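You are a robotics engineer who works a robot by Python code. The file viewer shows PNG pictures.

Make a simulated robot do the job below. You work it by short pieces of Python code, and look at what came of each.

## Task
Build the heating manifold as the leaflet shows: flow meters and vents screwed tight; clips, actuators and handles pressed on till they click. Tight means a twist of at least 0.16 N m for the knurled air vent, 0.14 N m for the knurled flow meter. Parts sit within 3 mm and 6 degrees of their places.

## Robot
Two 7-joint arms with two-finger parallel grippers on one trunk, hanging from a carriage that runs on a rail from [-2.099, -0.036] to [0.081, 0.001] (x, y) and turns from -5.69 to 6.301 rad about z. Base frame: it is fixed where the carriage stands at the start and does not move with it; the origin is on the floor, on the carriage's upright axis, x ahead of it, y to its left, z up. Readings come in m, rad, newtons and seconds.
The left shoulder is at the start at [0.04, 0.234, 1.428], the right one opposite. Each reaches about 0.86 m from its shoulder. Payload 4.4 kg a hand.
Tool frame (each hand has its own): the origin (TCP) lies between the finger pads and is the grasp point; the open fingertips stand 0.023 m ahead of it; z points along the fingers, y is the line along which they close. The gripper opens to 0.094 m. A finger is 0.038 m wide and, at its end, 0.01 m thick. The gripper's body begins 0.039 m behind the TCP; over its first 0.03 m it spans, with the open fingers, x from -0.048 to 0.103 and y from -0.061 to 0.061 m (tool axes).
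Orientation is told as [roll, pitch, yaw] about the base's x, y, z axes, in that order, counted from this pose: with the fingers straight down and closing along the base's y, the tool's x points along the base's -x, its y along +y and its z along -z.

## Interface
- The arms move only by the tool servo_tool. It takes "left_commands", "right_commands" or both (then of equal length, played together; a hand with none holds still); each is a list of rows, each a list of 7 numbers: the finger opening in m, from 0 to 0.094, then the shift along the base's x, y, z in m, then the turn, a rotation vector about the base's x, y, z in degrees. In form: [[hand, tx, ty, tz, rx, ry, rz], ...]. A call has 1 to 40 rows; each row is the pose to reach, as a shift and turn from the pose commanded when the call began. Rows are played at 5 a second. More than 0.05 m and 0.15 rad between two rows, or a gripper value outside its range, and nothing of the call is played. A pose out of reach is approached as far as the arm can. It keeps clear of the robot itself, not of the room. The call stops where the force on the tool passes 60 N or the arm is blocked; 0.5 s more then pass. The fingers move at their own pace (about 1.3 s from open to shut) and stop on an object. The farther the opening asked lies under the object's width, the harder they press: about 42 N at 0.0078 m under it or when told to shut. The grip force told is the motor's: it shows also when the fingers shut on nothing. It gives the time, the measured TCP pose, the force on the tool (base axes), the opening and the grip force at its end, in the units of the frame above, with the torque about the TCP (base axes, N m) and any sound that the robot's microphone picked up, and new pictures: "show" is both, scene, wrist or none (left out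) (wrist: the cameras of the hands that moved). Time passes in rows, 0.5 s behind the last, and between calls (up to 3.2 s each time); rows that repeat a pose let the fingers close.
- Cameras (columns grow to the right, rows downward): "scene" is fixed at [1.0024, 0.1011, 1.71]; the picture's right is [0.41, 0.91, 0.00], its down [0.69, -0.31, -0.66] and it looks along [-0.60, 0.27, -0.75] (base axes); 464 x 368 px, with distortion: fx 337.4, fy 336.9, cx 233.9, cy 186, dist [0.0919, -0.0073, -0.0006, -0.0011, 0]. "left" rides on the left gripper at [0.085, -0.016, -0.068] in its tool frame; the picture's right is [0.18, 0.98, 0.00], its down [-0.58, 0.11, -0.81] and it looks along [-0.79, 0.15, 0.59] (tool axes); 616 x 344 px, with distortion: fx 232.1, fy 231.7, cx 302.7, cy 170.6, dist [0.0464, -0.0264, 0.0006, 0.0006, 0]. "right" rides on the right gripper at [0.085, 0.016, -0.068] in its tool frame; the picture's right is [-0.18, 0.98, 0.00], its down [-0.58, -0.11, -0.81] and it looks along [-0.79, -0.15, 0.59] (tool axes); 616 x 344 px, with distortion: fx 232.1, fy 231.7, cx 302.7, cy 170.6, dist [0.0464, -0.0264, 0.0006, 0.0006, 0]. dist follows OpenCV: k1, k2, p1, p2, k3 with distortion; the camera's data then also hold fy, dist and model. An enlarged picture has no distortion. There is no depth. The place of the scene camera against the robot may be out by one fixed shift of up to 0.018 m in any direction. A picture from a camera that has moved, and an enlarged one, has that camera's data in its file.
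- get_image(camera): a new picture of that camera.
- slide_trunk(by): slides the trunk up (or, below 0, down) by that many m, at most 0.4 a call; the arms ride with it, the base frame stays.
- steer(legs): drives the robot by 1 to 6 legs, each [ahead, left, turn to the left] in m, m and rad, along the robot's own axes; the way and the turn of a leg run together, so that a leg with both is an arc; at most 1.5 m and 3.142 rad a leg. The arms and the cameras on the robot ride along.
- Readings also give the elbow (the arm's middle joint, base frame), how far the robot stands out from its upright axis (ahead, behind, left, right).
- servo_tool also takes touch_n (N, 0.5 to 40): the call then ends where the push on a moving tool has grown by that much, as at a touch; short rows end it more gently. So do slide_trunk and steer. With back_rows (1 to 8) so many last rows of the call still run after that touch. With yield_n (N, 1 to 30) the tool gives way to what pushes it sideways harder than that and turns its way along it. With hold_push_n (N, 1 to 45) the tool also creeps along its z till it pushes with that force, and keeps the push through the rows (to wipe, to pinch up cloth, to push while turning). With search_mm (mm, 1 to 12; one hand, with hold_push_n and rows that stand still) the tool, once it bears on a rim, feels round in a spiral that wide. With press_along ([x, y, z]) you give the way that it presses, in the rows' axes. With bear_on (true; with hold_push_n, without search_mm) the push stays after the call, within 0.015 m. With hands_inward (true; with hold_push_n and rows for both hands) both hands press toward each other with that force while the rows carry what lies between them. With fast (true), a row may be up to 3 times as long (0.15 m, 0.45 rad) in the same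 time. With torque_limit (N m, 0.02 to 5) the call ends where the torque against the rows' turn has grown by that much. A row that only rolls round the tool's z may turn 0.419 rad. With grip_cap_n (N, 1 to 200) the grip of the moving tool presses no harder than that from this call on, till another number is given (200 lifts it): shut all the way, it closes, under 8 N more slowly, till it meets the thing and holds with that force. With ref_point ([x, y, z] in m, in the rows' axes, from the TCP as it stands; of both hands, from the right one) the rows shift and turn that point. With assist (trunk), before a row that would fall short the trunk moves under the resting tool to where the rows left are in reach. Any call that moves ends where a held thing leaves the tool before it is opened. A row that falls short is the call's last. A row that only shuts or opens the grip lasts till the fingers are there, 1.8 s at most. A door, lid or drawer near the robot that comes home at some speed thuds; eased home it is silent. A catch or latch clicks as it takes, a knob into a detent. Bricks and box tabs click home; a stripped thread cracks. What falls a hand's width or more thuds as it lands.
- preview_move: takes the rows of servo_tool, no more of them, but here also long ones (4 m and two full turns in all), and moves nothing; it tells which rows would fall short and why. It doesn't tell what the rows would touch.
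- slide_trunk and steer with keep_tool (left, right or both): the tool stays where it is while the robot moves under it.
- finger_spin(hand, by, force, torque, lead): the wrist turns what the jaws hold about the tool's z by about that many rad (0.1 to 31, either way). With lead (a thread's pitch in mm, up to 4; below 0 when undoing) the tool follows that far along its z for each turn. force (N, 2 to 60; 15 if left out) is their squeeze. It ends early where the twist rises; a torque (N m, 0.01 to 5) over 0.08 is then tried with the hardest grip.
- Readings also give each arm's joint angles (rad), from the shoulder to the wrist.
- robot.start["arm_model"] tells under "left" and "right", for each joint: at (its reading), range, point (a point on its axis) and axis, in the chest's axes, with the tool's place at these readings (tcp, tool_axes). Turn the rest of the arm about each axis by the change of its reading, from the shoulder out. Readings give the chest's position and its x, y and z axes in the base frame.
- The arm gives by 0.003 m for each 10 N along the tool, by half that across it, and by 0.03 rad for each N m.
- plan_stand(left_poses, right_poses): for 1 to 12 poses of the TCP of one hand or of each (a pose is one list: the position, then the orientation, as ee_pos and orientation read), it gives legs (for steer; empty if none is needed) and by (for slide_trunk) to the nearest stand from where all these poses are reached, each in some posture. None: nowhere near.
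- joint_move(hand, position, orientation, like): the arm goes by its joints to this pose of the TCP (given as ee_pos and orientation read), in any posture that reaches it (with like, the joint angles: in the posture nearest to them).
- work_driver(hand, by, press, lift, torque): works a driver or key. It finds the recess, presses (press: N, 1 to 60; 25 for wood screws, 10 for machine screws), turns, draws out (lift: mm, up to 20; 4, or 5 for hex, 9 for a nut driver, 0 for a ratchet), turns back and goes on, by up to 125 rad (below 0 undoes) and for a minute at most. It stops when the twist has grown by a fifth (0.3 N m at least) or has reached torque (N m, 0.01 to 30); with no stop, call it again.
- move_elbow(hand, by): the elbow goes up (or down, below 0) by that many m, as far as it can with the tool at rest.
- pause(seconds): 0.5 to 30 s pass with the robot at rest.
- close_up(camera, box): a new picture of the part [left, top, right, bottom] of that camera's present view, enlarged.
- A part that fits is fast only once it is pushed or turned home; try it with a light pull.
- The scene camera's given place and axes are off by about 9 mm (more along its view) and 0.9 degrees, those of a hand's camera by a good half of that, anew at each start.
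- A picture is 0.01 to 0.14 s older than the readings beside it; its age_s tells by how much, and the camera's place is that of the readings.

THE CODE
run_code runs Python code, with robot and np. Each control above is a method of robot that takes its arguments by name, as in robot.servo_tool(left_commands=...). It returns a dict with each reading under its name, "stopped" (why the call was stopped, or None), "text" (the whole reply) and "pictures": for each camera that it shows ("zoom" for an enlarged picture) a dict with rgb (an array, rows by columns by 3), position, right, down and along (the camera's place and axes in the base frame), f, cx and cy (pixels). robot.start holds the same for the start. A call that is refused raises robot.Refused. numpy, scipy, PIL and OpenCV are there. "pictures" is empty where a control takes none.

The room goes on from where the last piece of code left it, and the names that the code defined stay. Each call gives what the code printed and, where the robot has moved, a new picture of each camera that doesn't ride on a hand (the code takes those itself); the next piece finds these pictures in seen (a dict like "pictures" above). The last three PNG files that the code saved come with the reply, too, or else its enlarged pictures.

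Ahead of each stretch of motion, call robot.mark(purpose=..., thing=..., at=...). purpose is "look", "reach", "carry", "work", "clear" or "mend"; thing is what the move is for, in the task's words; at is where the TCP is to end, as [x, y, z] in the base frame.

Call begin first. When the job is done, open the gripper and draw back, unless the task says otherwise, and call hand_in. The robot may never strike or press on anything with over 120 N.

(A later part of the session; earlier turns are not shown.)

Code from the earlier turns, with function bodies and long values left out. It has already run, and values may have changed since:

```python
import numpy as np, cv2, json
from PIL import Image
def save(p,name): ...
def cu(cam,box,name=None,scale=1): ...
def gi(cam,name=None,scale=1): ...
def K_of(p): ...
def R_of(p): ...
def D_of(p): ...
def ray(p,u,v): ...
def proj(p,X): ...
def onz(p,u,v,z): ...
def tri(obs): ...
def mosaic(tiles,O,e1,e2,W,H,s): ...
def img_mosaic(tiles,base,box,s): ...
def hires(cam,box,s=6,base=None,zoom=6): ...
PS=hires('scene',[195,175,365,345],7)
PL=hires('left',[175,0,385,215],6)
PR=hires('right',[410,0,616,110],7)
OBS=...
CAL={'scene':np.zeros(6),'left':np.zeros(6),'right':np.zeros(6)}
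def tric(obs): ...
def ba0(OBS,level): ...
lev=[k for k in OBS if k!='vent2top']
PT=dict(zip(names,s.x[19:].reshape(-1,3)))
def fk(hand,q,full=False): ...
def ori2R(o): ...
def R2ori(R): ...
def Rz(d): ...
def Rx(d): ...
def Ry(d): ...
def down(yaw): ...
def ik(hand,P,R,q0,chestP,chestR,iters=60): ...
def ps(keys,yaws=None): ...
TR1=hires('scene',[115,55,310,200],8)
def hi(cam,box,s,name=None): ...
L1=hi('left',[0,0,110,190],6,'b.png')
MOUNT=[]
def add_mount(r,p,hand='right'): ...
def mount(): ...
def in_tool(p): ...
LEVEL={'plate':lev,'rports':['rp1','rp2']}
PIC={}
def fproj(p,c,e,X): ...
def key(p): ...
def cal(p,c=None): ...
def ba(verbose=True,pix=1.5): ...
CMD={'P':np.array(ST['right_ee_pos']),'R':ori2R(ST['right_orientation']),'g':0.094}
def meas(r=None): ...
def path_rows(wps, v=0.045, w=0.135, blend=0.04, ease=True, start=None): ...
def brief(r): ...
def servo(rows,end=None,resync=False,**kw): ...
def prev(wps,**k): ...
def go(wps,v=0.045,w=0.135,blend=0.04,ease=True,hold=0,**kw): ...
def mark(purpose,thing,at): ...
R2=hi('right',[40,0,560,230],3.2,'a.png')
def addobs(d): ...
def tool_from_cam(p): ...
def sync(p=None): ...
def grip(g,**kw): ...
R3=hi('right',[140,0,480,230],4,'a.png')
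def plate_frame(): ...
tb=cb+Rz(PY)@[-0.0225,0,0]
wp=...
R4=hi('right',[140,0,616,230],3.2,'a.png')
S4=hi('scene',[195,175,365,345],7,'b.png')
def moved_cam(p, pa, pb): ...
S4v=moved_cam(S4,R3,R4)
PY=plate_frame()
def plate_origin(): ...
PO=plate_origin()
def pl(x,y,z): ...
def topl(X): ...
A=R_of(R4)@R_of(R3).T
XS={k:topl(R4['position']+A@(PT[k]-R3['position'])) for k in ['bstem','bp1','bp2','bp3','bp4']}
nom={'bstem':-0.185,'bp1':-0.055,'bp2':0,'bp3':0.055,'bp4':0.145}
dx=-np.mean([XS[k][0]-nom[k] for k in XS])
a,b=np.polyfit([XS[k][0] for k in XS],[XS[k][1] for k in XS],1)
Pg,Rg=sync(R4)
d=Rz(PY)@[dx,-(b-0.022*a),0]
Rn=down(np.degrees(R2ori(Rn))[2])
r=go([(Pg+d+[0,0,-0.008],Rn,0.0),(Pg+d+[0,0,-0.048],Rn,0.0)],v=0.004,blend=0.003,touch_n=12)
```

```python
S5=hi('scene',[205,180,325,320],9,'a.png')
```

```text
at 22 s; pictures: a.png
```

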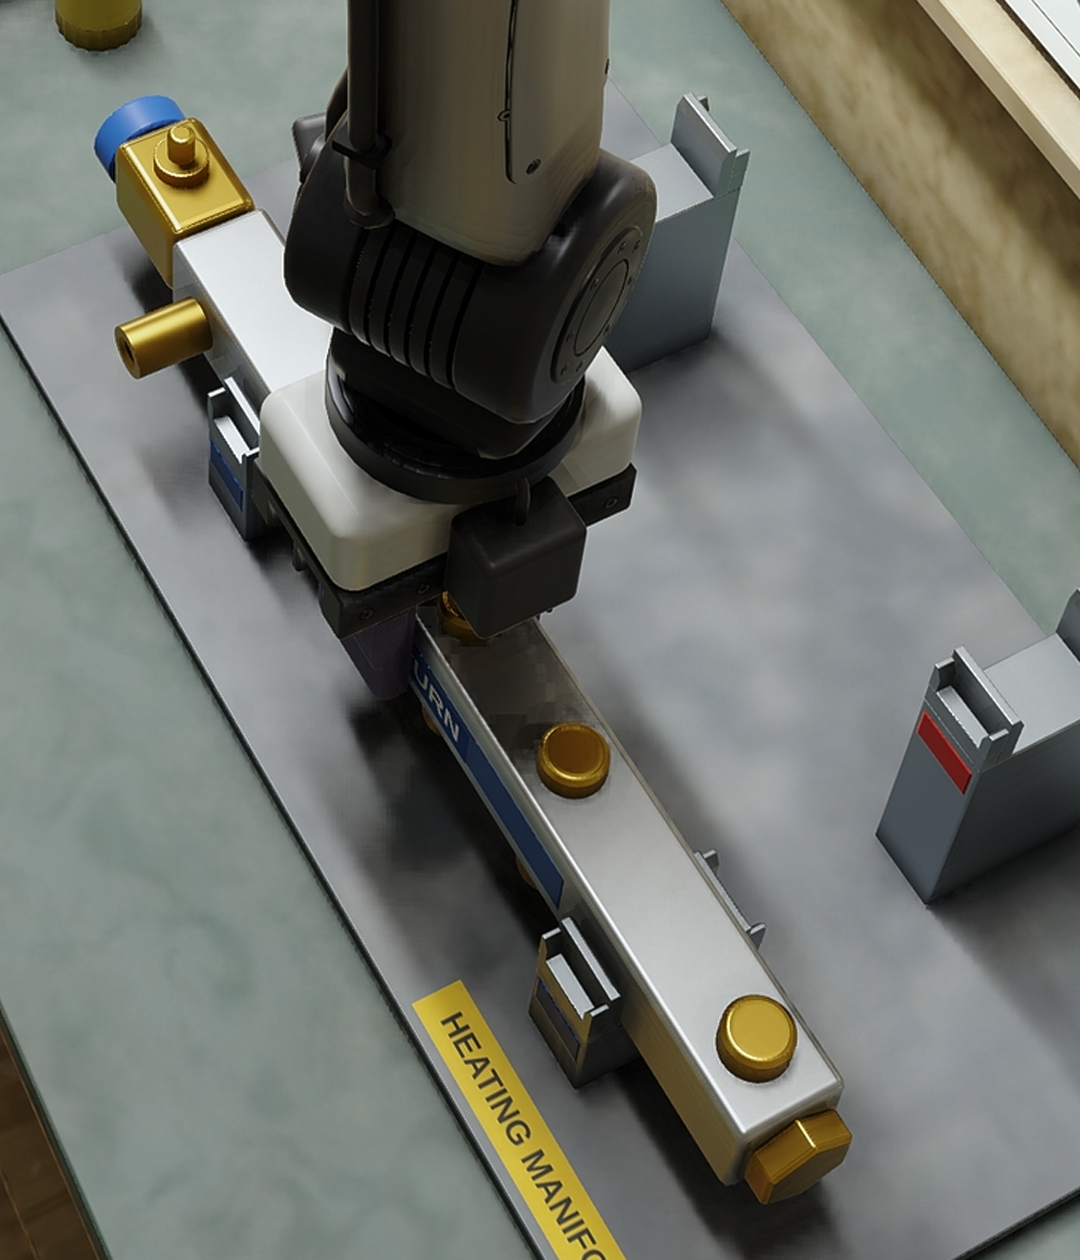

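```python
for k,uv,z in (('bp3',(574,754),0.075),('bp4',(757,1031),0.075),('bstem',(180,130),0.082)):
    print(k,(topl(onz(cal(S5),*uv,PO[2]+z))*1000).round(1))
mark('work','blue (return) bar',CMD['P']+[0,0,-0.003])
r=servo([[0,0,0,-0.0015,0,0,0],[0,0,0,-0.003,0,0,0],[0,0,0,-0.003,0,0,0]])
```

```text
bp3 [54.7 -0.5 75. ]
bp4 [1.435e+02 1.000e-01 7.500e+01]
bstem [-187.5    0.5   82. ]
t=22.4 P=[0.6085 0.3577 0.9423] rpy=[ 0.  -0.2  3.6] F=[-1.8, -0.1, 2.9] T=[0.18, -0.2, 0.09] open=0.0342 gf=41.7 q=[0.473, 1.663, -1.967, 1.658, -1.681, 0.08, -1.051] cz=1.4303 | right joints allow a turn about the tool's z of: [4.189, -1.92]
   off cmd mm [ 0.1 -0.9  1.8] deg [ 0.13 -0.22  0.23]
at 22 s; pictures: scene
```

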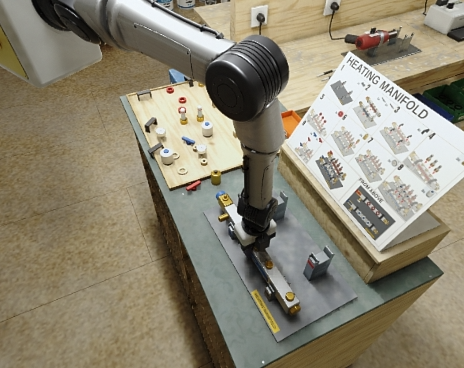

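```python
for k in ['rstem','rp1','rp2','rp3']: print(k,PT[k].round(4))
rp4=onz(cal(TR1),1229,526,PT['rp2'][2]); print(rp4)
a,b=np.polyfit([PT[k][0] for k in ['rstem','rp1','rp2','rp3']]+[rp4[0]],[PT[k][1] for k in ['rstem','rp1','rp2','rp3']]+[rp4[1]],1)
ry=np.degrees(np.arctan(a)); gx=PT['rp2'][0]-0.022; g=np.array([gx,a*gx+b,PT['rp2'][2]-0.018]); print(ry,g,PT['bp2'])
mark('clear','blue (return) bar',CMD['P']+[0,0,0.08])
r=grip(0.06)
P=CMD['P']
wp=[([P[0],P[1],1.05],None,None),([0.3,0.47,1.06],down(ry),None),([g[0],g[1],1.04],None,None),(g+[0,0,0.001],None,None)]
rr=prev(wp)
if 'every row is in reach' in rr['text']:
    mark('reach','red (flow) bar',g)
    r=go(wp)
    R5=hi('right',[140,0,480,230],3,'a.png'); add_mount(r,R5)
```

```text
rstem [-0.1491  0.6259  0.9623]
rp1 [-0.0194  0.6273  0.9552]
rp2 [0.0358 0.6286 0.9552]
rp3 [0.0897 0.6294 0.9552]
[0.17859911 0.63186252 0.95520699]
1.029992952140388 [0.01380426 0.62839894 0.93720699] [0.03653702 0.5346279  0.95506023]
t=24.9 P=[0.6084 0.3573 0.9421] rpy=[-0.1 -0.1  3.5] F=[-0.6, 0.6, -0.1] T=[0.01, 0.01, -0.02] open=0.0598 gf=0.1 q=[0.469, 1.663, -1.963, 1.66, -1.669, 0.082, -1.059] cz=1.4301 | right_mean force: [-0.14, -0.23, -0.67] / right joints allow a turn about the tool's z of: [4.189, -3.142]
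   off cmd mm [ 0.  -1.3  1.6] deg [ 0.   -0.06  0.11]
21 every row is in reach
t=29.6 P=[0.0139 0.6277 0.9357] rpy=[0.1 0.1 1.4] F=[0.3, -0.5, 0.1] T=[-0.03, 0.01, -0.01] open=0.0598 gf=0.0 q=[0.937, 0.527, -1.403, 1.093, -1.993, 1.183, -0.483] cz=1.4296 | right joints allow a turn about the tool's z of: [3.665, -2.443]
   off cmd mm [ 0.1 -0.7 -2.5] deg [0.05 0.12 0.35]
at 30 s; pictures: scene, a.png
```

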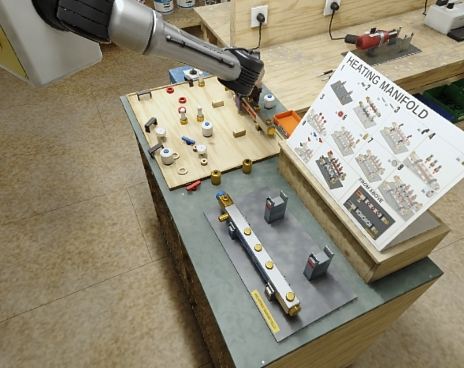

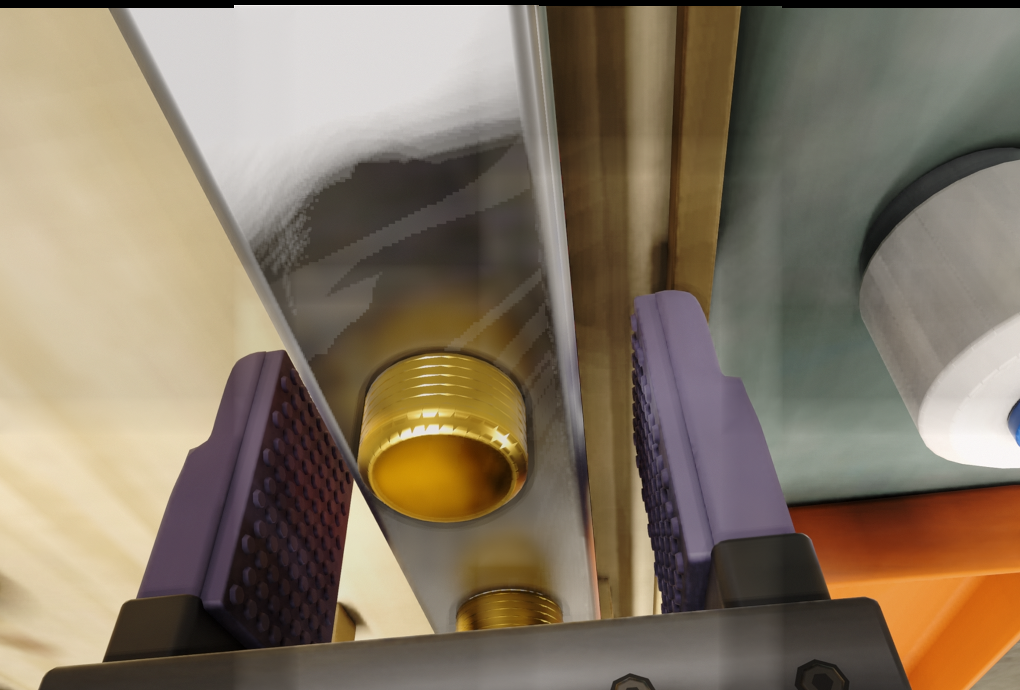

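```python
addobs({'rp1':[(R5,440,477)]}); s=ba()
Pg,Rg=sync(R5)
for k in ['rstem','rp1','rp2','rp3']: print(k,(Rg.T@(PT[k]-Pg)*1000).round(1))
X=onz(cal(R5),440,477,PT['rp1'][2]); print((Rg.T@(X-Pg)*1000).round(1))
S6=hi('scene',[195,175,365,345],7,'a.png')
print(np.array(MOUNT).round(4))
```

```text
scene [14.3 -1.  -7.3] [-0.1   0.38 -0.4 ] sd [2.2 2.  2. ] [0.1  0.12 0.11]
left [3.1 0.5 4. ] [-0.37  0.23 -0.21] sd [1.2 1.3 1.2] [0.13 0.12 0.11]
right [ 0.6 -0.8 -9.8] [0.02 0.48 0.08] sd [0.3 0.7 0.9] [0.11 0.1  0.05]
cost 50.0 rms px 0.84 sym [[18.2, 47.6, 23.0], [-18.6, 47.7, 23.1]]
pic max 1.88
rstem [161.7   2.3 -26.9]
rp1 [ 31.4   1.4 -19.8]
rp2 [-23.3   0.5 -20. ]
rp3 [-77.2  -0.  -20. ]
[ 31.3   1.5 -19.8]
[[ 0.0846  0.0168 -0.0685 -0.6774 -0.813   1.6118]
 [ 0.0855  0.0167 -0.0686 -0.674  -0.8181  1.6115]
 [ 0.085   0.0169 -0.0691 -0.6795 -0.8163  1.6133]
 [ 0.0841  0.0163 -0.0676 -0.6779 -0.8134  1.6126]
 [ 0.0841  0.016  -0.0683 -0.6781 -0.8166  1.6089]
 [ 0.0873  0.0177 -0.0678 -0.6774 -0.8193  1.6092]]
at 30 s; pictures: a.png
```

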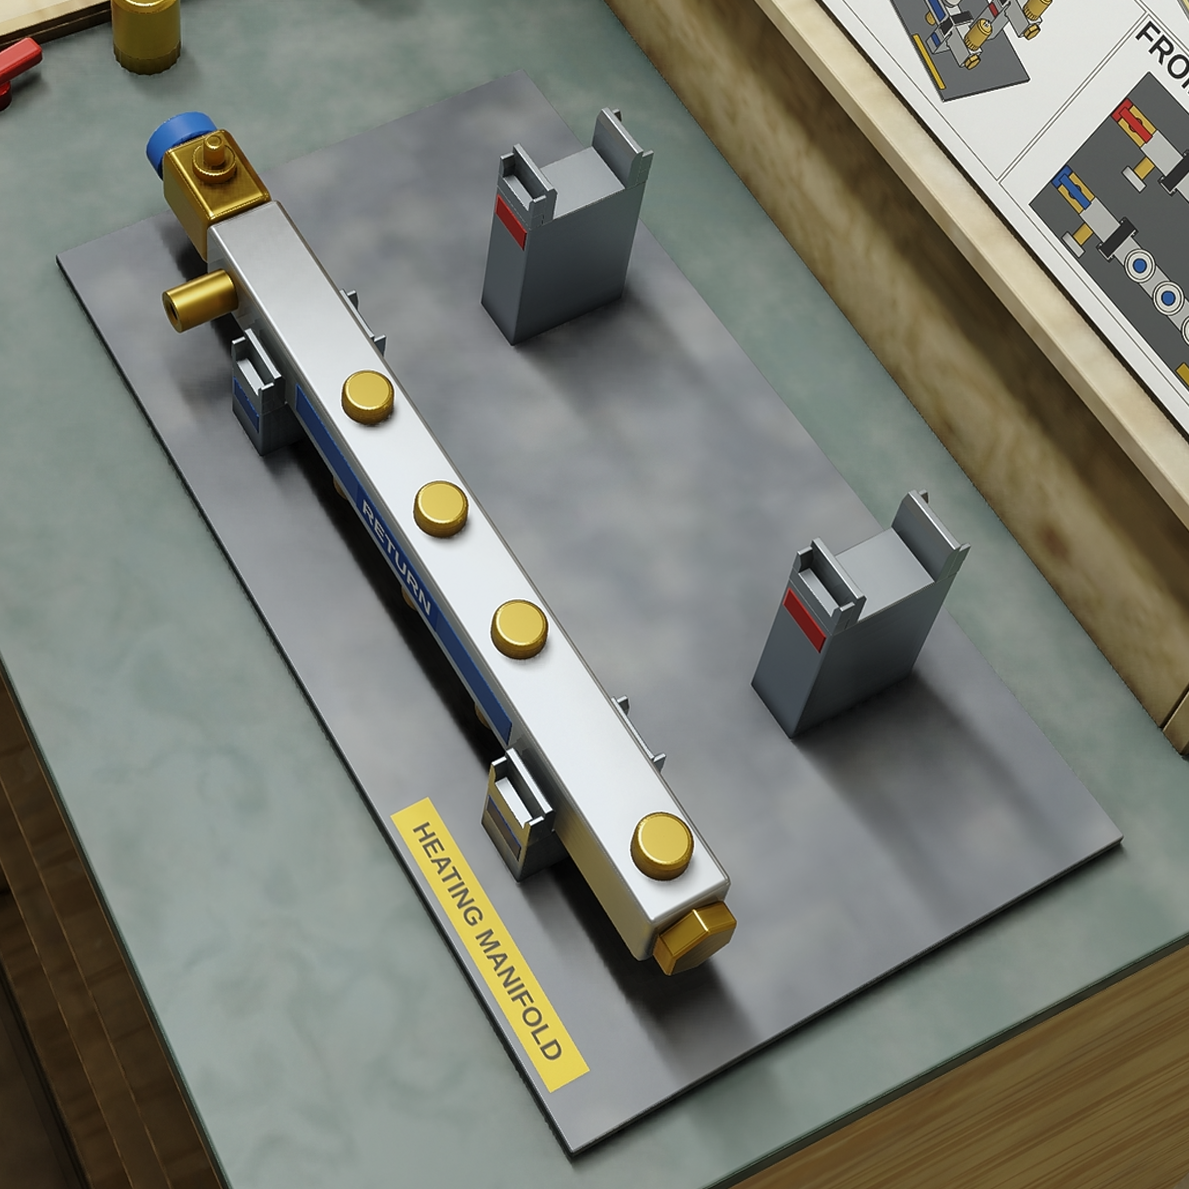

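```python
PSIG=np.array([.0006,.0006,.0006,.0014,.0014,.0014])
for k,uv in (('bp1',(368,392)),('bp2',(441,504)),('bp3',(519,624)),('bp4',(663,842))): print(k,(topl(onz(cal(S6),*uv,PO[2]+0.075))*1000).round(1))
r=servo([[0,0,0.0011,0,0,0,-0.4]])
R6=hi('right',[220,90,340,190],6,'c.png'); add_mount(r,R6); print(R6['position']-R5['position'],MOUNT[-1].round(4))
Pg,Rg=sync(R6)
tb=pl(-0.023,0.12,0)
wp=[([Pg[0],Pg[1],1.05],None,0.0),([0.10,0.50,1.07],None,None),([0.4,0.47,1.08],down(PY),None),([tb[0],tb[1],1.08],None,None),([tb[0],tb[1],1.025],None,None)]
rr=prev(wp,v=0.035)
if 'every row is in reach' in rr['text']:
    mark('carry','red (flow) bar',[tb[0],tb[1],0.99])
    r=go(wp,v=0.035)
    R7=hi('right',[0,0,480,230],3.2,'a.png'); add_mount(r,R7)
    S7=hi('scene',[195,155,365,345],7,'b.png')
```

```text
bp1 [-52.8   0.2  75. ]
bp2 [ 1.9  0.2 75. ]
bp3 [56.4  0.1 75. ]
bp4 [146.1   0.7  75. ]
t=30.5 P=[0.0132 0.6287 0.9361] rpy=[0.  0.2 0.9] F=[-0.2, 0.9, 0.3] T=[-0.03, -0.07, -0.03] open=0.0337 gf=42.0 q=[0.939, 0.529, -1.401, 1.091, -1.993, 1.183, -0.478] cz=1.4296 | right joints allow a turn about the tool's z of: [3.665, -2.443]
   off cmd mm [ 0.4 -0.5  0.6] deg [ 0.01  0.11 -0.07]
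[0.0017 0.001  0.0023] [ 0.0852  0.0169 -0.0696 -0.6787 -0.8179  1.61  ]
25 every row is in reach
t=36.6 P=[0.5996 0.4778 1.0254] rpy=[-0.1  0.1  3.6] F=[0.6, -0.4, -8.7] T=[0.0, 0.02, -0.02] open=0.0337 gf=42.1 q=[0.7, 1.78, -1.752, 1.614, -1.33, 0.538, -1.445] cz=1.4306 | right joints allow a turn about the tool's z of: [4.538, -1.571]
   off cmd mm [0.6 0.2 0.4] deg [-0.06  0.05  0.18]
at 37 s; pictures: scene, c.png, a.png, b.png
```

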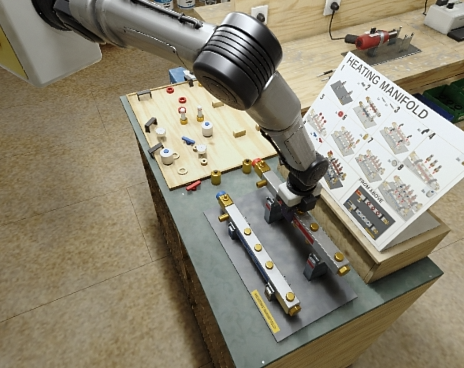

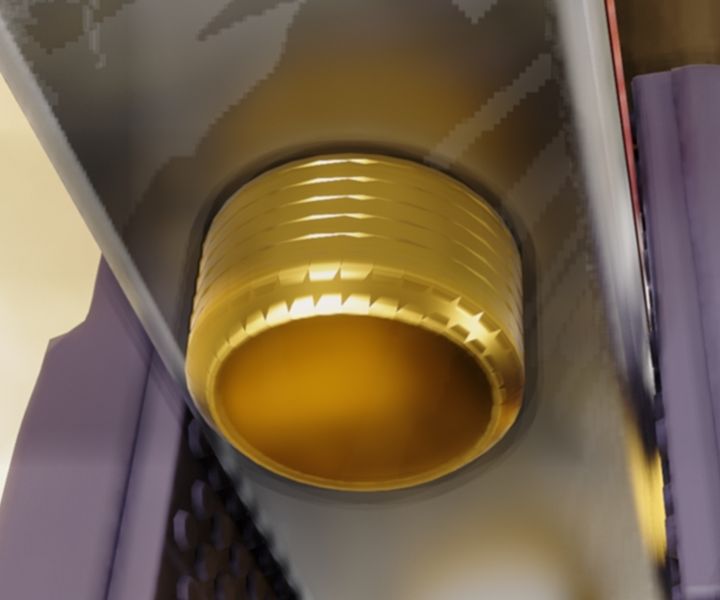

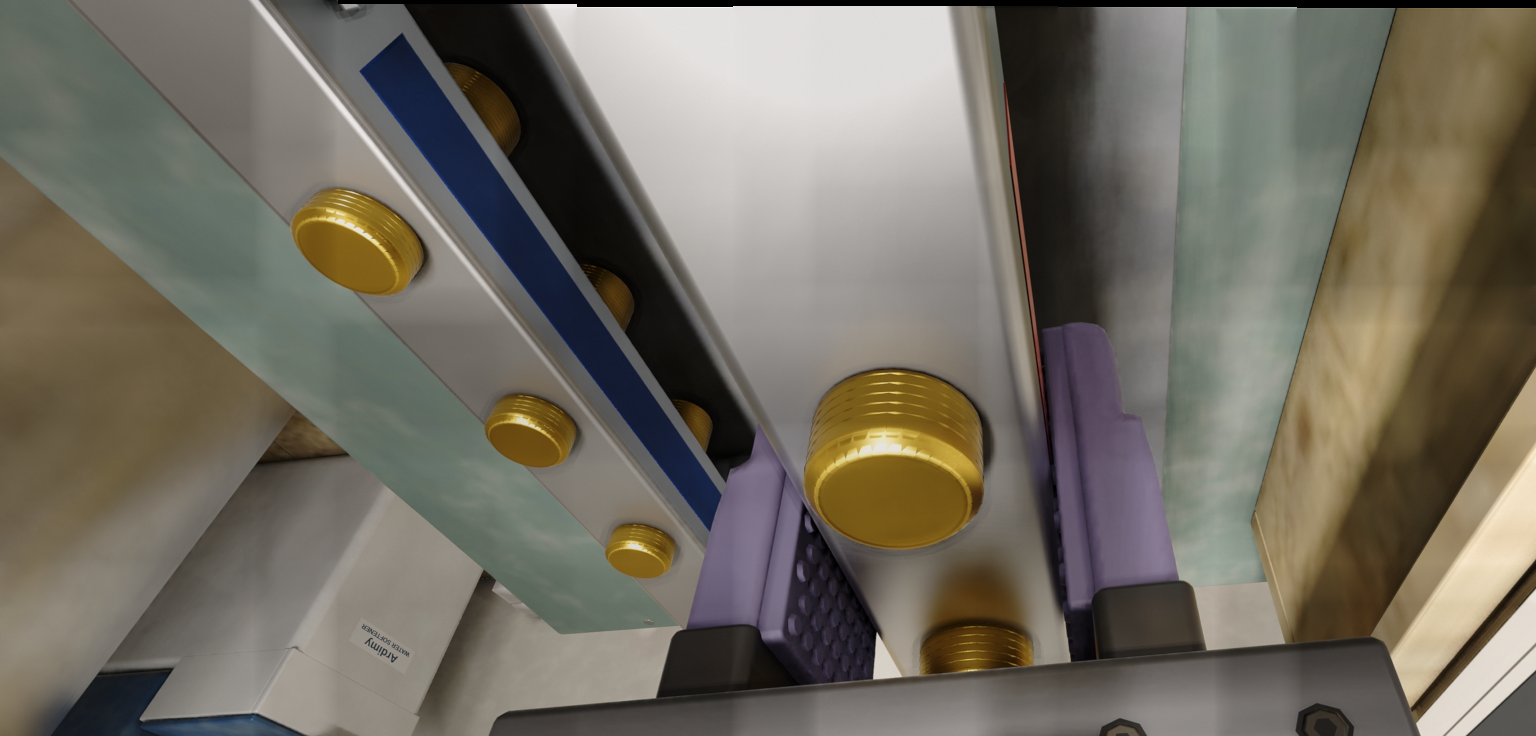

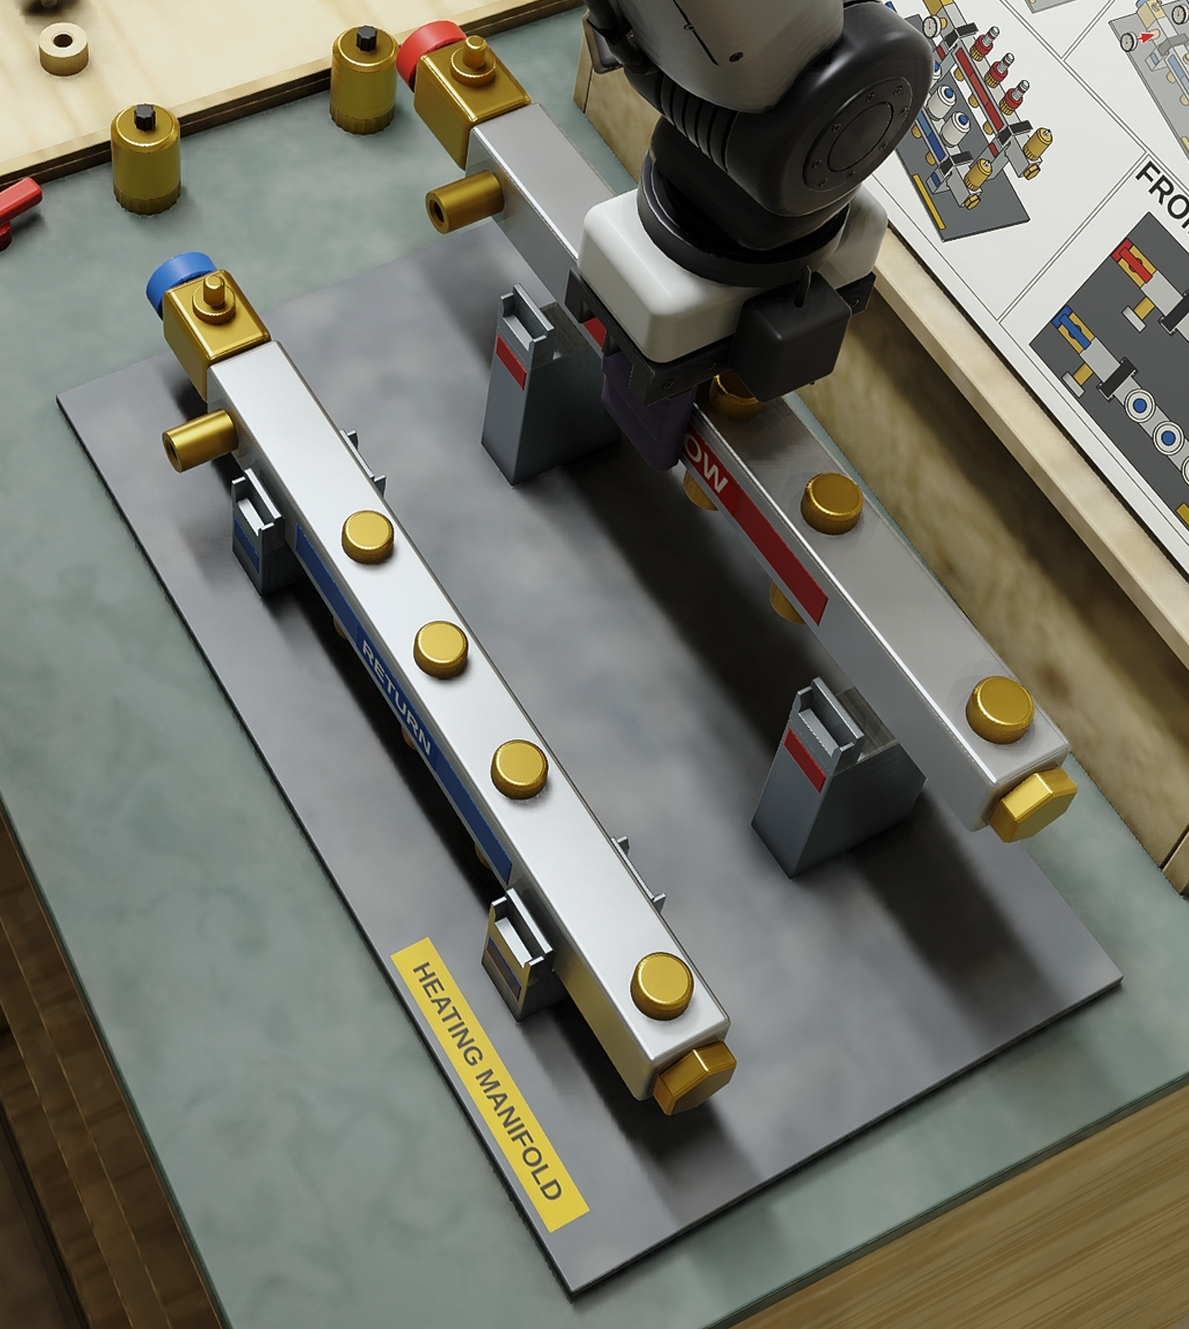

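```python
PSIG=np.array([.0009,.0009,.0009,.0016,.0016,.0016])
addobs({'Bp1':[(S6,368,392),(R7,352,254)],'Bp2':[(S6,441,504),(R7,527,441)],'Bp3':[(S6,519,624),(R7,639,558)]})
LEVEL['Bp']=['Bp1','Bp2','Bp3']
s=ba(); PY=plate_frame(); PO=plate_origin(); print(PY,PO)
for k in ['Bp1','Bp2','Bp3']: print(k,(topl(PT[k])*1000).round(1))
Pg,Rg=sync(R7); print(topl(Pg)*1000, topl(meas()[0])*1000)
Pc,Rc=tool_from_cam(R7); print(topl(Pc)*1000, (topl(Pc+R_of(R7)@PIC[key(R7)][:3])*1000).round(1))
# held port in tool frame, from circle size
GT=cal(in_tool(R7),CAL['right'])
for zt_ in (-0.018,-0.019,-0.020):
    d=ray(GT,893,499); X=GT['position']+d*(zt_-GT['position'][2])/d[2]; print(X*1000)
for z in (0.156,0.157,0.158):
    print(z,[(topl(onz(cal(S7),*uv,PO[2]+z+dz))*1000).round(1).tolist() for uv,dz in (((475,44),0.007),((834,497),0),((1001,704),0))], (topl(onz(cal(R7),893,499,PO[2]+z))*1000).round(1))
```

```text
scene [14.8 -0.4 -6.8] [-0.08  0.36 -0.43] sd [2.3 2.2 2.2] [0.1  0.13 0.12]
left [2.7 0.2 4.2] [-0.37  0.26 -0.21] sd [1.4 1.5 1.5] [0.14 0.13 0.12]
right [ 0.7 -0.9 -9.9] [0.03 0.45 0.06] sd [0.3 0.7 1. ] [0.13 0.11 0.06]
cost 43.3 rms px 0.75 sym [[18.3, 47.6, 22.9], [-18.6, 47.7, 23.1]]
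pic max 1.94
3.457196144540188 [0.62965088 0.35969306 0.88743965]
Bp1 [-53.7   0.2  73.7]
Bp2 [ 0.9  0.2 73.7]
Bp3 [55.3  0.5 73.5]
[-22.96982294 119.51234763 137.74774483] [-22.87400674 119.7041508  137.96035491]
[-23.06563914 119.32054446 137.53513475] [-23.4 119.1 137.6]
[ 29.53056857  -1.23883697 -18.        ]
[ 30.67926478  -0.87505197 -19.        ]
[ 31.82796099  -0.51126696 -20.        ]
0.156 [[-186.5, 119.1, 163.0], [52.9, 119.8, 156.0], [142.5, 119.4, 156.0]] [-53.3 117.9 156. ]
0.157 [[-185.7, 118.5, 164.0], [53.4, 119.3, 157.0], [142.8, 118.9, 157.0]] [-54.5 118.3 157. ]
0.158 [[-184.8, 118.0, 165.0], [53.8, 118.7, 158.0], [143.1, 118.3, 158.0]] [-55.6 118.6 158. ]
at 37 s; pictures: none, as the robot has not moved
```

```python
d=Rz(PY)@[0.0006,0.0012,0]
r=go([(Pg+d+[0,0,-0.006],down(PY+0.1),0.0),(Pg+d+[0,0,-0.040],None,0.0)],v=0.004,blend=0.003,touch_n=14)
print(topl(meas()[0])*1000)
S8=hi('scene',[245,160,365,300],8,'a.png')
```

```text
t=39.5 P=[0.6    0.4781 0.993 ] rpy=[ 0.  -0.1  3.6] F=[1.6, 0.1, -8.2] T=[-0.01, 0.0, -0.05] open=0.0337 gf=41.7 q=[0.675, 1.703, -1.792, 1.541, -1.288, 0.476, -1.471] cz=1.4305 | right joints allow a turn about the tool's z of: [4.538, -1.571] / stopped in row 12 (right hand): the force on the tool changed by as much as was asked; the commanded pose now lies on the row's line, as far along as the tool got
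   off cmd mm [0. 0. 0.] deg [0. 0. 0.]
[-22.45664383 119.97948369 105.56035491]
at 39 s; pictures: scene, a.png
```

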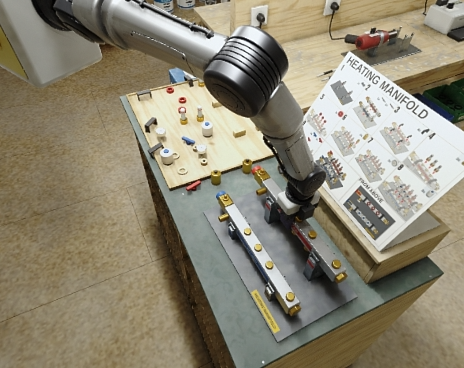

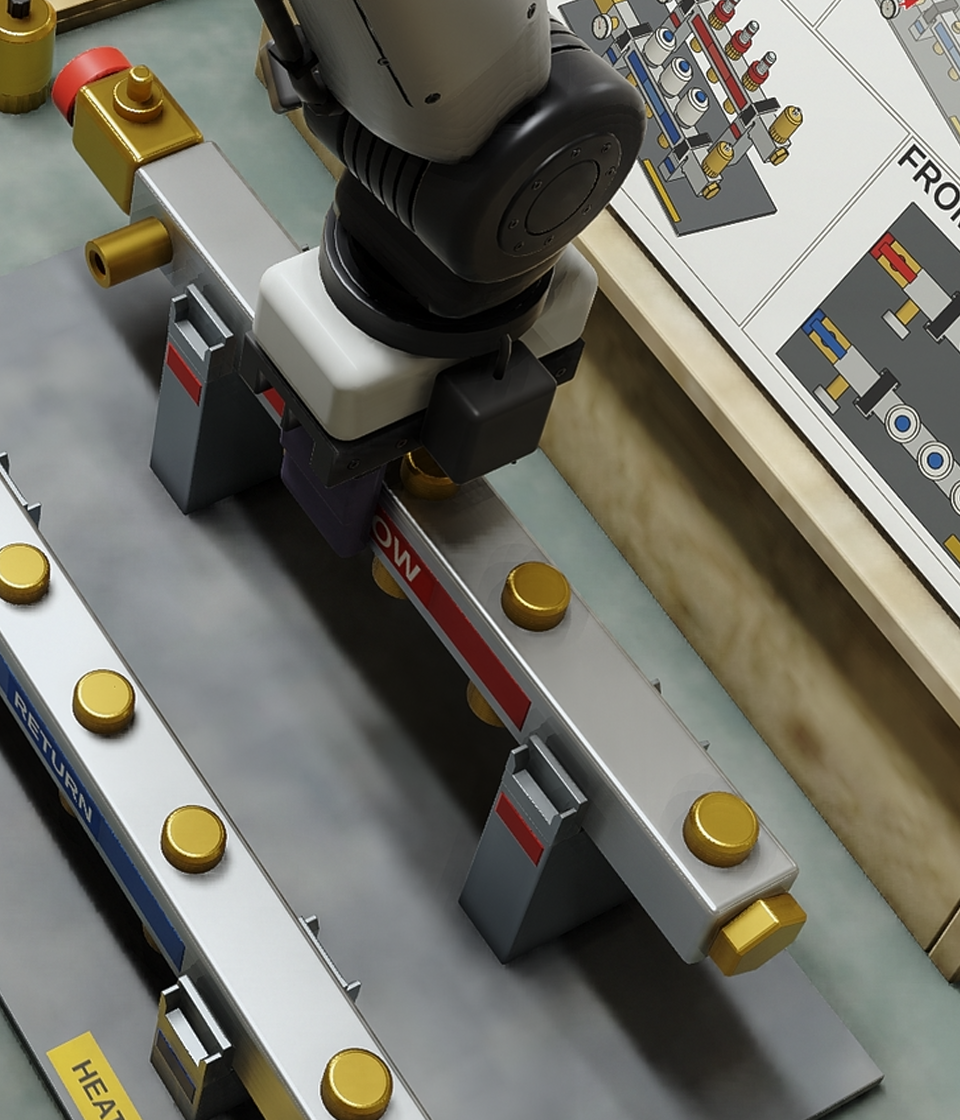

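```python
mark('work','red (flow) bar',CMD['P']+[0,0,-0.003])
r=servo([[0,0,0,-0.0015,0,0,0],[0,0,0,-0.003,0,0,0],[0,0,0,-0.003,0,0,0]])
def ortho(p,c,z,half=0.04,s=6000,yaw=0,n=None):
    # view from above: picture right = +x, up = +y (turned by yaw)
    e1=Rz(yaw)@[1.,0,0]; e2=Rz(yaw)@[0,-1.,0]
    O=np.array([c[0],c[1],z])-half*e1-half*e2
    im=mosaic([cal(p)],O,e1,e2,2*half,2*half,s)
    return im,(lambda u,v:O+u/s*e1+v/s*e2)
def crop(p,X,half=80,z=3):
    u,v=proj(cal(p),X)[0]; u0,v0=int(u-half),int(v-half)
    M=np.array([[z,0,-z*u0],[0,z,-z*v0]],float)
    q=dict(p); q.pop('_R',None)
    q['rgb']=cv2.warpAffine(p['rgb'],M,(int(2*half*z),int(2*half*z)),flags=cv2.INTER_CUBIC)
    q['f']=p['f']*z; q['fy']=p.get('fy',p['f'])*z; q['cx']=(p['cx']-u0)*z; q['cy']=(p['cy']-v0)*z
    return q
def montage(qs,name,cols=2,gamma=1.0):
    h,w=qs[0]['rgb'].shape[:2]; rows=(len(qs)+cols-1)//cols
    im=np.zeros((rows*h,cols*w,3),np.uint8); out=[]
    for i,q in enumerate(qs):
        y,x=(i//cols)*h,(i%cols)*w; im[y:y+h,x:x+w]=q['rgb']
        o=dict(q); o.pop('_R',None); o['cx']=q['cx']+x; o['cy']=q['cy']+y; out.append(o)
    if gamma!=1: im=(255*(im/255.)**gamma).astype(np.uint8)
    Image.fromarray(im).save(name); return out
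cl={'A':onz(cal(TR1),240,305,0.919),'B':onz(cal(TR1),590,186,0.916),'C':onz(cal(TR1),290,536,0.919),'D':onz(cal(TR1),325,741,0.916)}
print(cl)
CQ=montage([crop(TR1,cl[k]-[0,0,0.012],85,3) for k in 'ABCD'],'a.png',gamma=0.7)
```

```text
t=40.1 P=[0.6002 0.4785 0.9928] rpy=[-0.1  0.   3.4] F=[-1.8, -1.6, -3.8] T=[0.06, -0.57, -0.23] open=0.0337 gf=42.4 q=[0.675, 1.7, -1.792, 1.538, -1.283, 0.476, -1.475] cz=1.4296 | right joints allow a turn about the tool's z of: [4.538, -1.571]
   off cmd mm [0.2 0.4 2.8] deg [-0.06  0.05 -0.11]
{'A': array([-0.22288905,  0.27712076,  0.919     ]), 'B': array([-0.26281823,  0.47954738,  0.916     ]), 'C': array([-0.02950537,  0.25113535,  0.919     ]), 'D': array([0.11051876, 0.22837755, 0.916     ])}
at 40 s; pictures: scene, a.png
```

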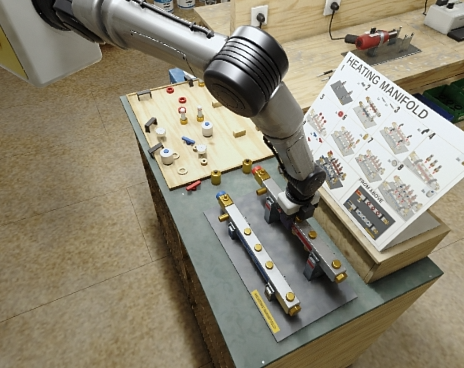

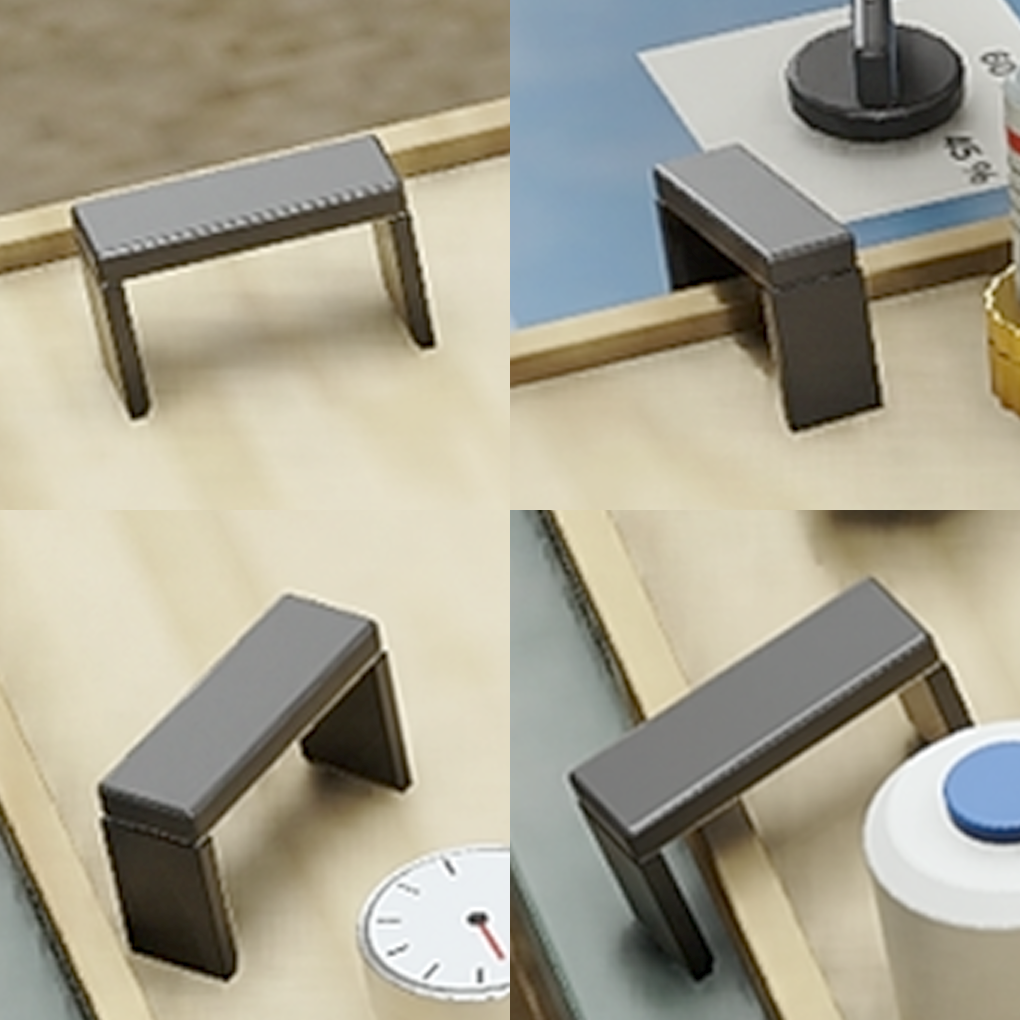

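```python
r=servo([[0,0,0,-0.0012,0,0,0],[0,0,0,-0.0025,0,0,0],[0,0,0,-0.0025,0,0,0],[0,0,0,-0.0025,0,0,0]])
print(topl(meas()[0])*1000)
S9=hi('scene',[245,160,365,300],8)
for S_ in (S9,):
    q=montage([crop(S_,pl(-0.185,0.12,0.131),60,4),crop(S_,pl(0.145,0.12,0.1237),60,4)],'a.png')
    print([proj(cal(q[0]),pl(-0.185,0.12,0.131)),proj(cal(q[1]),pl(0.145,0.12,0.1237))])
```

```text
t=41.0 P=[0.6002 0.4786 0.9928] rpy=[-0.1  0.   3.4] F=[-3.4, -5.0, 6.8] T=[0.0, -0.11, -0.09] open=0.0337 gf=42.2 q=[0.674, 1.7, -1.792, 1.538, -1.283, 0.476, -1.475] cz=1.4295 | right_mean force: [-2.31, -4.87, 6.4] / right joints allow a turn about the tool's z of: [4.538, -1.571]
   off cmd mm [0.2 0.5 5.3] deg [-0.06  0.05 -0.11]
[-22.22685638 120.46651319 105.36035491]
[array([[241.75274072, 242.96617343]]), array([[720.3698414 , 242.51673505]])]
at 41 s; pictures: scene, a.png
```

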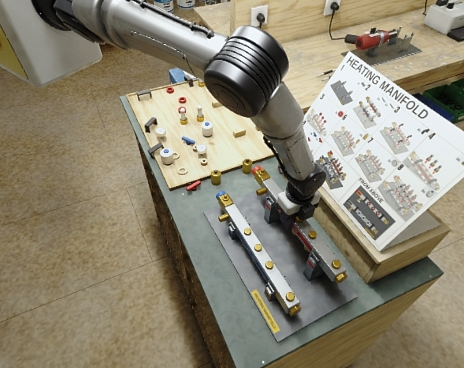

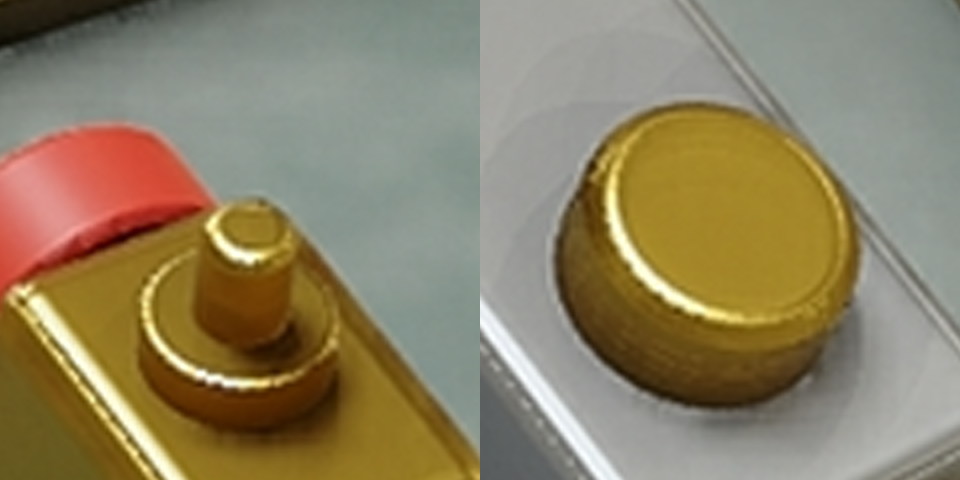

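```python
for z in (0.123,0.124,0.125,0.126):
    print(z,(topl(onz(cal(q[0]),250,226,PO[2]+z+0.007))*1000).round(1),(topl(onz(cal(q[1]),726,207,PO[2]+z))*1000).round(1))
q2=montage([crop(S6,pl(-0.185,0.0,0.081),52,4.6),crop(S6,pl(0.145,0.0,0.0737),52,4.6),crop(S9,pl(0.1,0.11,0.085),120,2-0.0067),crop(S6,pl(0.1,-0.01,0.035),104,2.3)],'a.png',gamma=0.7)
print([proj(cal(q2[0]),pl(-0.185,0.,0.081)),proj(cal(q2[1]),pl(0.145,0.,0.0737))])
R8=hi('right',[0,0,480,230],3.2,'b.png')
```

```text
0.123 [-187.3  122.3  130. ] [142.7 122.6 123. ]
0.124 [-186.5  121.7  131. ] [143. 122. 124.]
0.125 [-185.7  121.2  132. ] [143.3 121.5 125. ]
0.126 [-184.9  120.6  133. ] [143.7 120.9 126. ]
[array([[243.28470463, 241.90734882]]), array([[719.25133273, 240.44597443]])]
at 41 s; pictures: a.png, b.png
```

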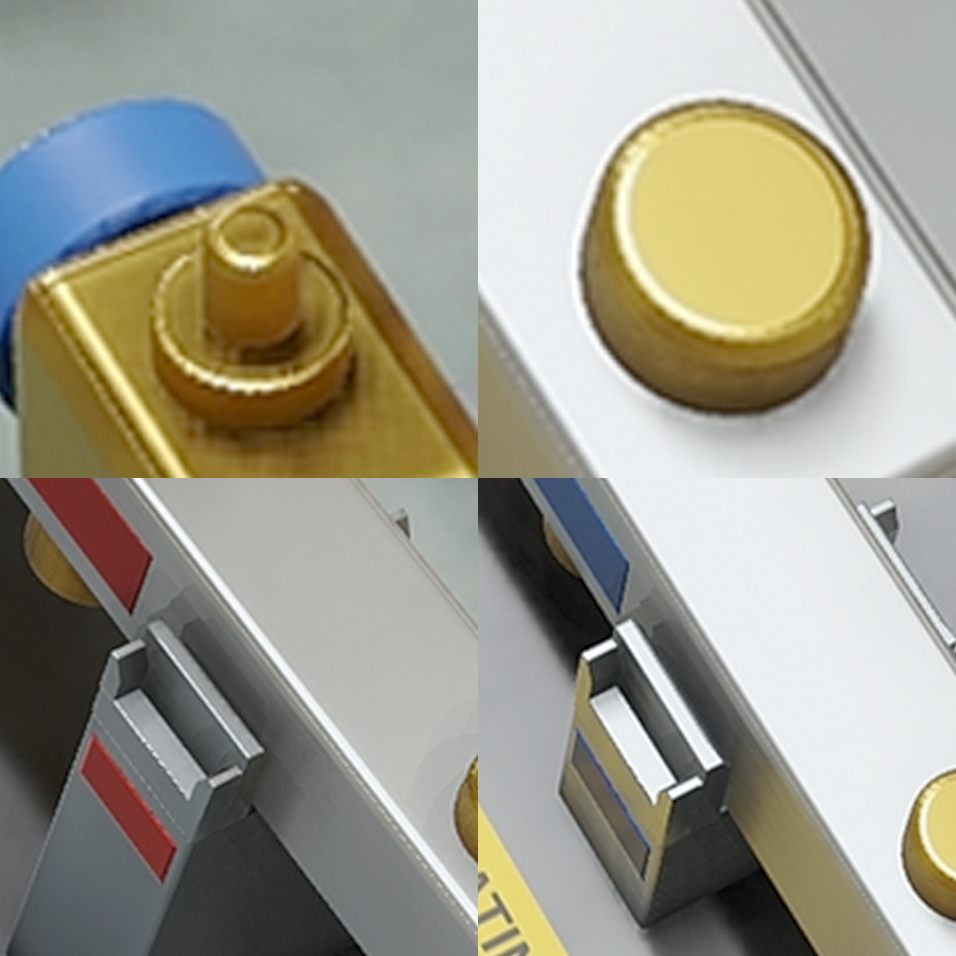

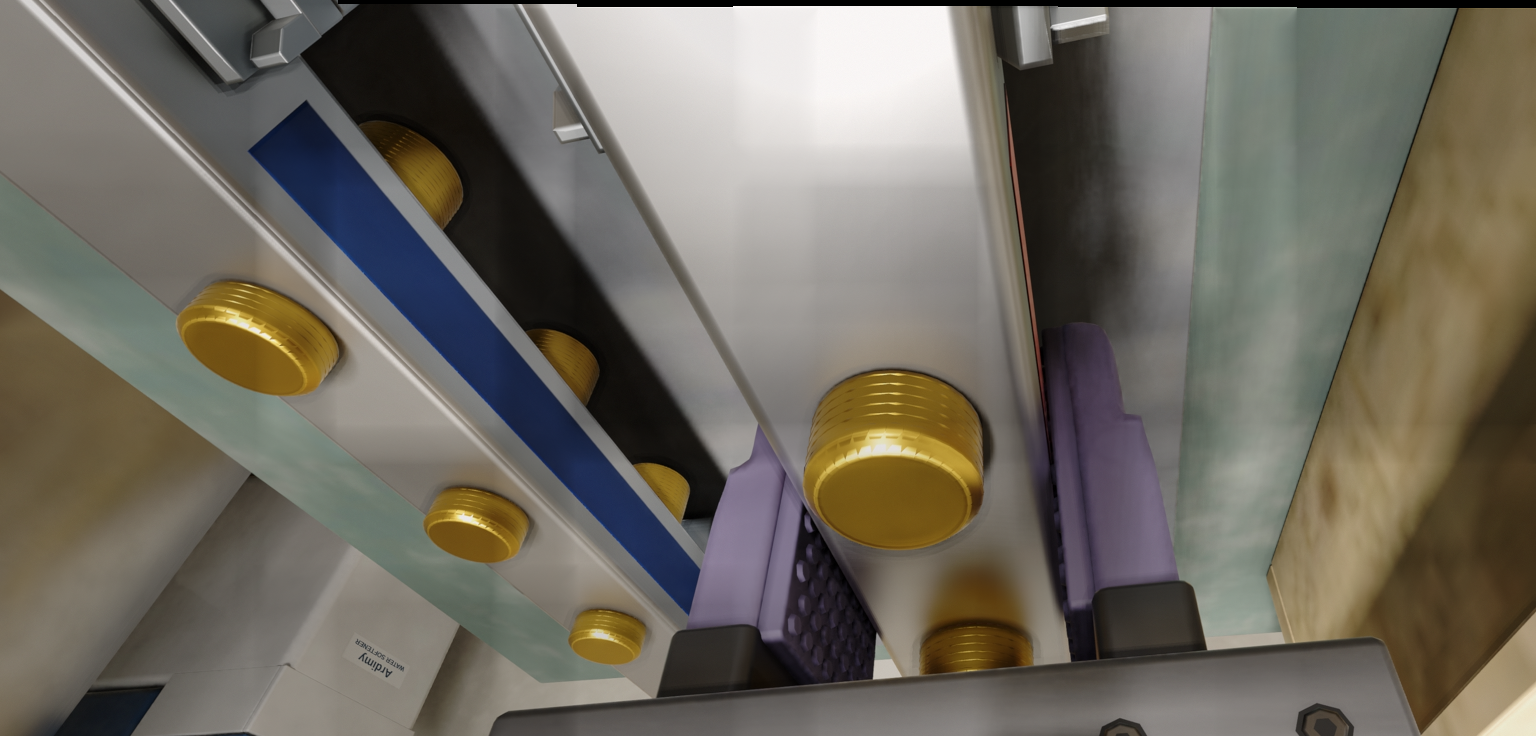

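```python
addobs({'Bp1':[(R8,252,350)],'Bp2':[(R8,473,536)],'Bp3':[(R8,605,644)]})
for a,b in (((770,254),(229,717)),((655,165),(489,770)),((737,142),(487,821)),((854,233),(230,768)),((793,432),(270,644))):
    X,res=tric([(CQ[1],*a),(L1,*b)]); print(X.round(4),(res*1000).round(1))
print(tric([(CQ[3],870,575),(R2,216,452)]),tric([(CQ[3],568,777),(R2,149,483)]),tric([(CQ[3],633,840),(R2,186,501)]),tric([(CQ[3],933,635),(R2,256,476)]))
CC={'A':[(72,207),(375,133),(400,180),(100,255)],'C':[(99,786),(288,593),(378,622),(193,816)]}
for k,i in (('A',0),('C',2)):
  for z in (0.917,0.920,0.923):
    X=np.array([onz(cal(CQ[i]),*uv,z) for uv in CC[k]]); d=X[1]+X[2]-X[0]-X[3]
    print(k,z,X.mean(0).round(4),np.degrees(np.arctan2(d[1],d[0]))-90,np.linalg.norm(d)/2,np.linalg.norm(X[2]+X[3]-X[0]-X[1])/2)
print(onz(cal(CQ[2]),225,980,0.888),onz(cal(CQ[2]),193,816,0.920),onz(cal(CQ[0]),131,419,0.888),onz(cal(CQ[0]),100,255,0.920))
```

```text
[-0.236   0.4716  0.919 ] [2.6 2.6]
[-0.2867  0.4662  0.9096] [2.7 2.7]
[-0.2882  0.4838  0.9122] [0. 0.]
[-0.2365  0.4887  0.9212] [0.3 0.3]
[-0.2298  0.472   0.8893] [0.1 0.1]
(array([0.09399761, 0.2524576 , 0.91777426]), array([0.00174882, 0.00174882])) (array([0.11104023, 0.20064901, 0.91233341]), array([0.00039323, 0.00039323])) (array([0.12581919, 0.20549377, 0.91134855]), array([0.00024258, 0.00024258])) (array([0.11013404, 0.25717432, 0.9177655 ]), array([0.0016563, 0.0016563]))
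A 0.917 [-0.2268  0.2768  0.917 ] 1.529098572021013 0.05276202658552076 0.01569316501678225
A 0.92 [-0.2222  0.2762  0.92  ] 1.5290985720209989 0.052563776074465565 0.015634198783185994
A 0.923 [-0.2175  0.2756  0.923 ] 1.5290985720210983 0.0523655255634104 0.015575232549589845
C 0.917 [-0.0328  0.2513  0.917 ] 41.873532125193094 0.05269829251871339 0.01702252734137512
C 0.92 [-0.0288  0.2507  0.92  ] 41.87353212519315 0.05250028148502735 0.01695856609948805
C 0.923 [-0.0249  0.2502  0.923 ] 41.873532125192924 0.052302270451341094 0.016894604857601303
[-0.00467245  0.23602962  0.888     ] [-0.00490375  0.23686701  0.92      ] [-0.2128022   0.24902781  0.888     ] [-0.21356218  0.25037993  0.92      ]
at 41 s; pictures: none, as the robot has not moved
```

```python
mark('clear','red (flow) bar',CMD['P']+[0,0,0.07])
r=servo([[0.062,0,0,0.003,0,0,0],[0.062,0,0,0.005,0,0,0],[0.062,0,0,0.005,0,0,0]])
P=CMD['P']
cA=np.array([-0.221,0.276,0.921])
wp=[([P[0],P[1],1.07],None,None),([0.25,0.42,1.07],None,0.074),([cA[0],cA[1],1.03],down(1.5),None),([cA[0],cA[1],0.975],None,None)]
rr=prev(wp+[(cA+[0,0,0.005],None,None)])
if 'every row is in reach' in rr['text']:
    mark('reach','clip',cA+[0,0,0.006])
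    r=go(wp)
    H=hi('right',[130,0,480,200],4,'a.png'); add_mount(r,H); HA=H
    S10=hi('scene',[195,155,365,345],7,'b.png')
```

```text
t=42.5 P=[0.5997 0.4789 0.9921] rpy=[-0.1  0.   3.4] F=[-0.9, 0.1, -0.6] T=[-0.01, 0.05, -0.02] open=0.062 gf=0.0 q=[0.672, 1.7, -1.791, 1.539, -1.285, 0.473, -1.471] cz=1.4294 | right joints allow a turn about the tool's z of: [4.538, -1.571]
   off cmd mm [-0.3  0.8 -0.4] deg [-0.06  0.05 -0.11]
25 every row is in reach
t=47.7 P=[-0.2223  0.2753  0.9741] rpy=[-0.1 -0.1  1.3] F=[-0.4, 0.5, 0.1] T=[0.03, -0.01, 0.01] open=0.0738 gf=0.0 q=[0.827, -0.033, -1.522, 1.391, -2.313, 1.511, 0.347] cz=1.4293 | right joints allow a turn about the tool's z of: [2.967, -3.491]
   off cmd mm [-1.3 -0.7 -0.9] deg [-0.05 -0.12 -0.24]
at 48 s; pictures: scene, a.png, b.png
```

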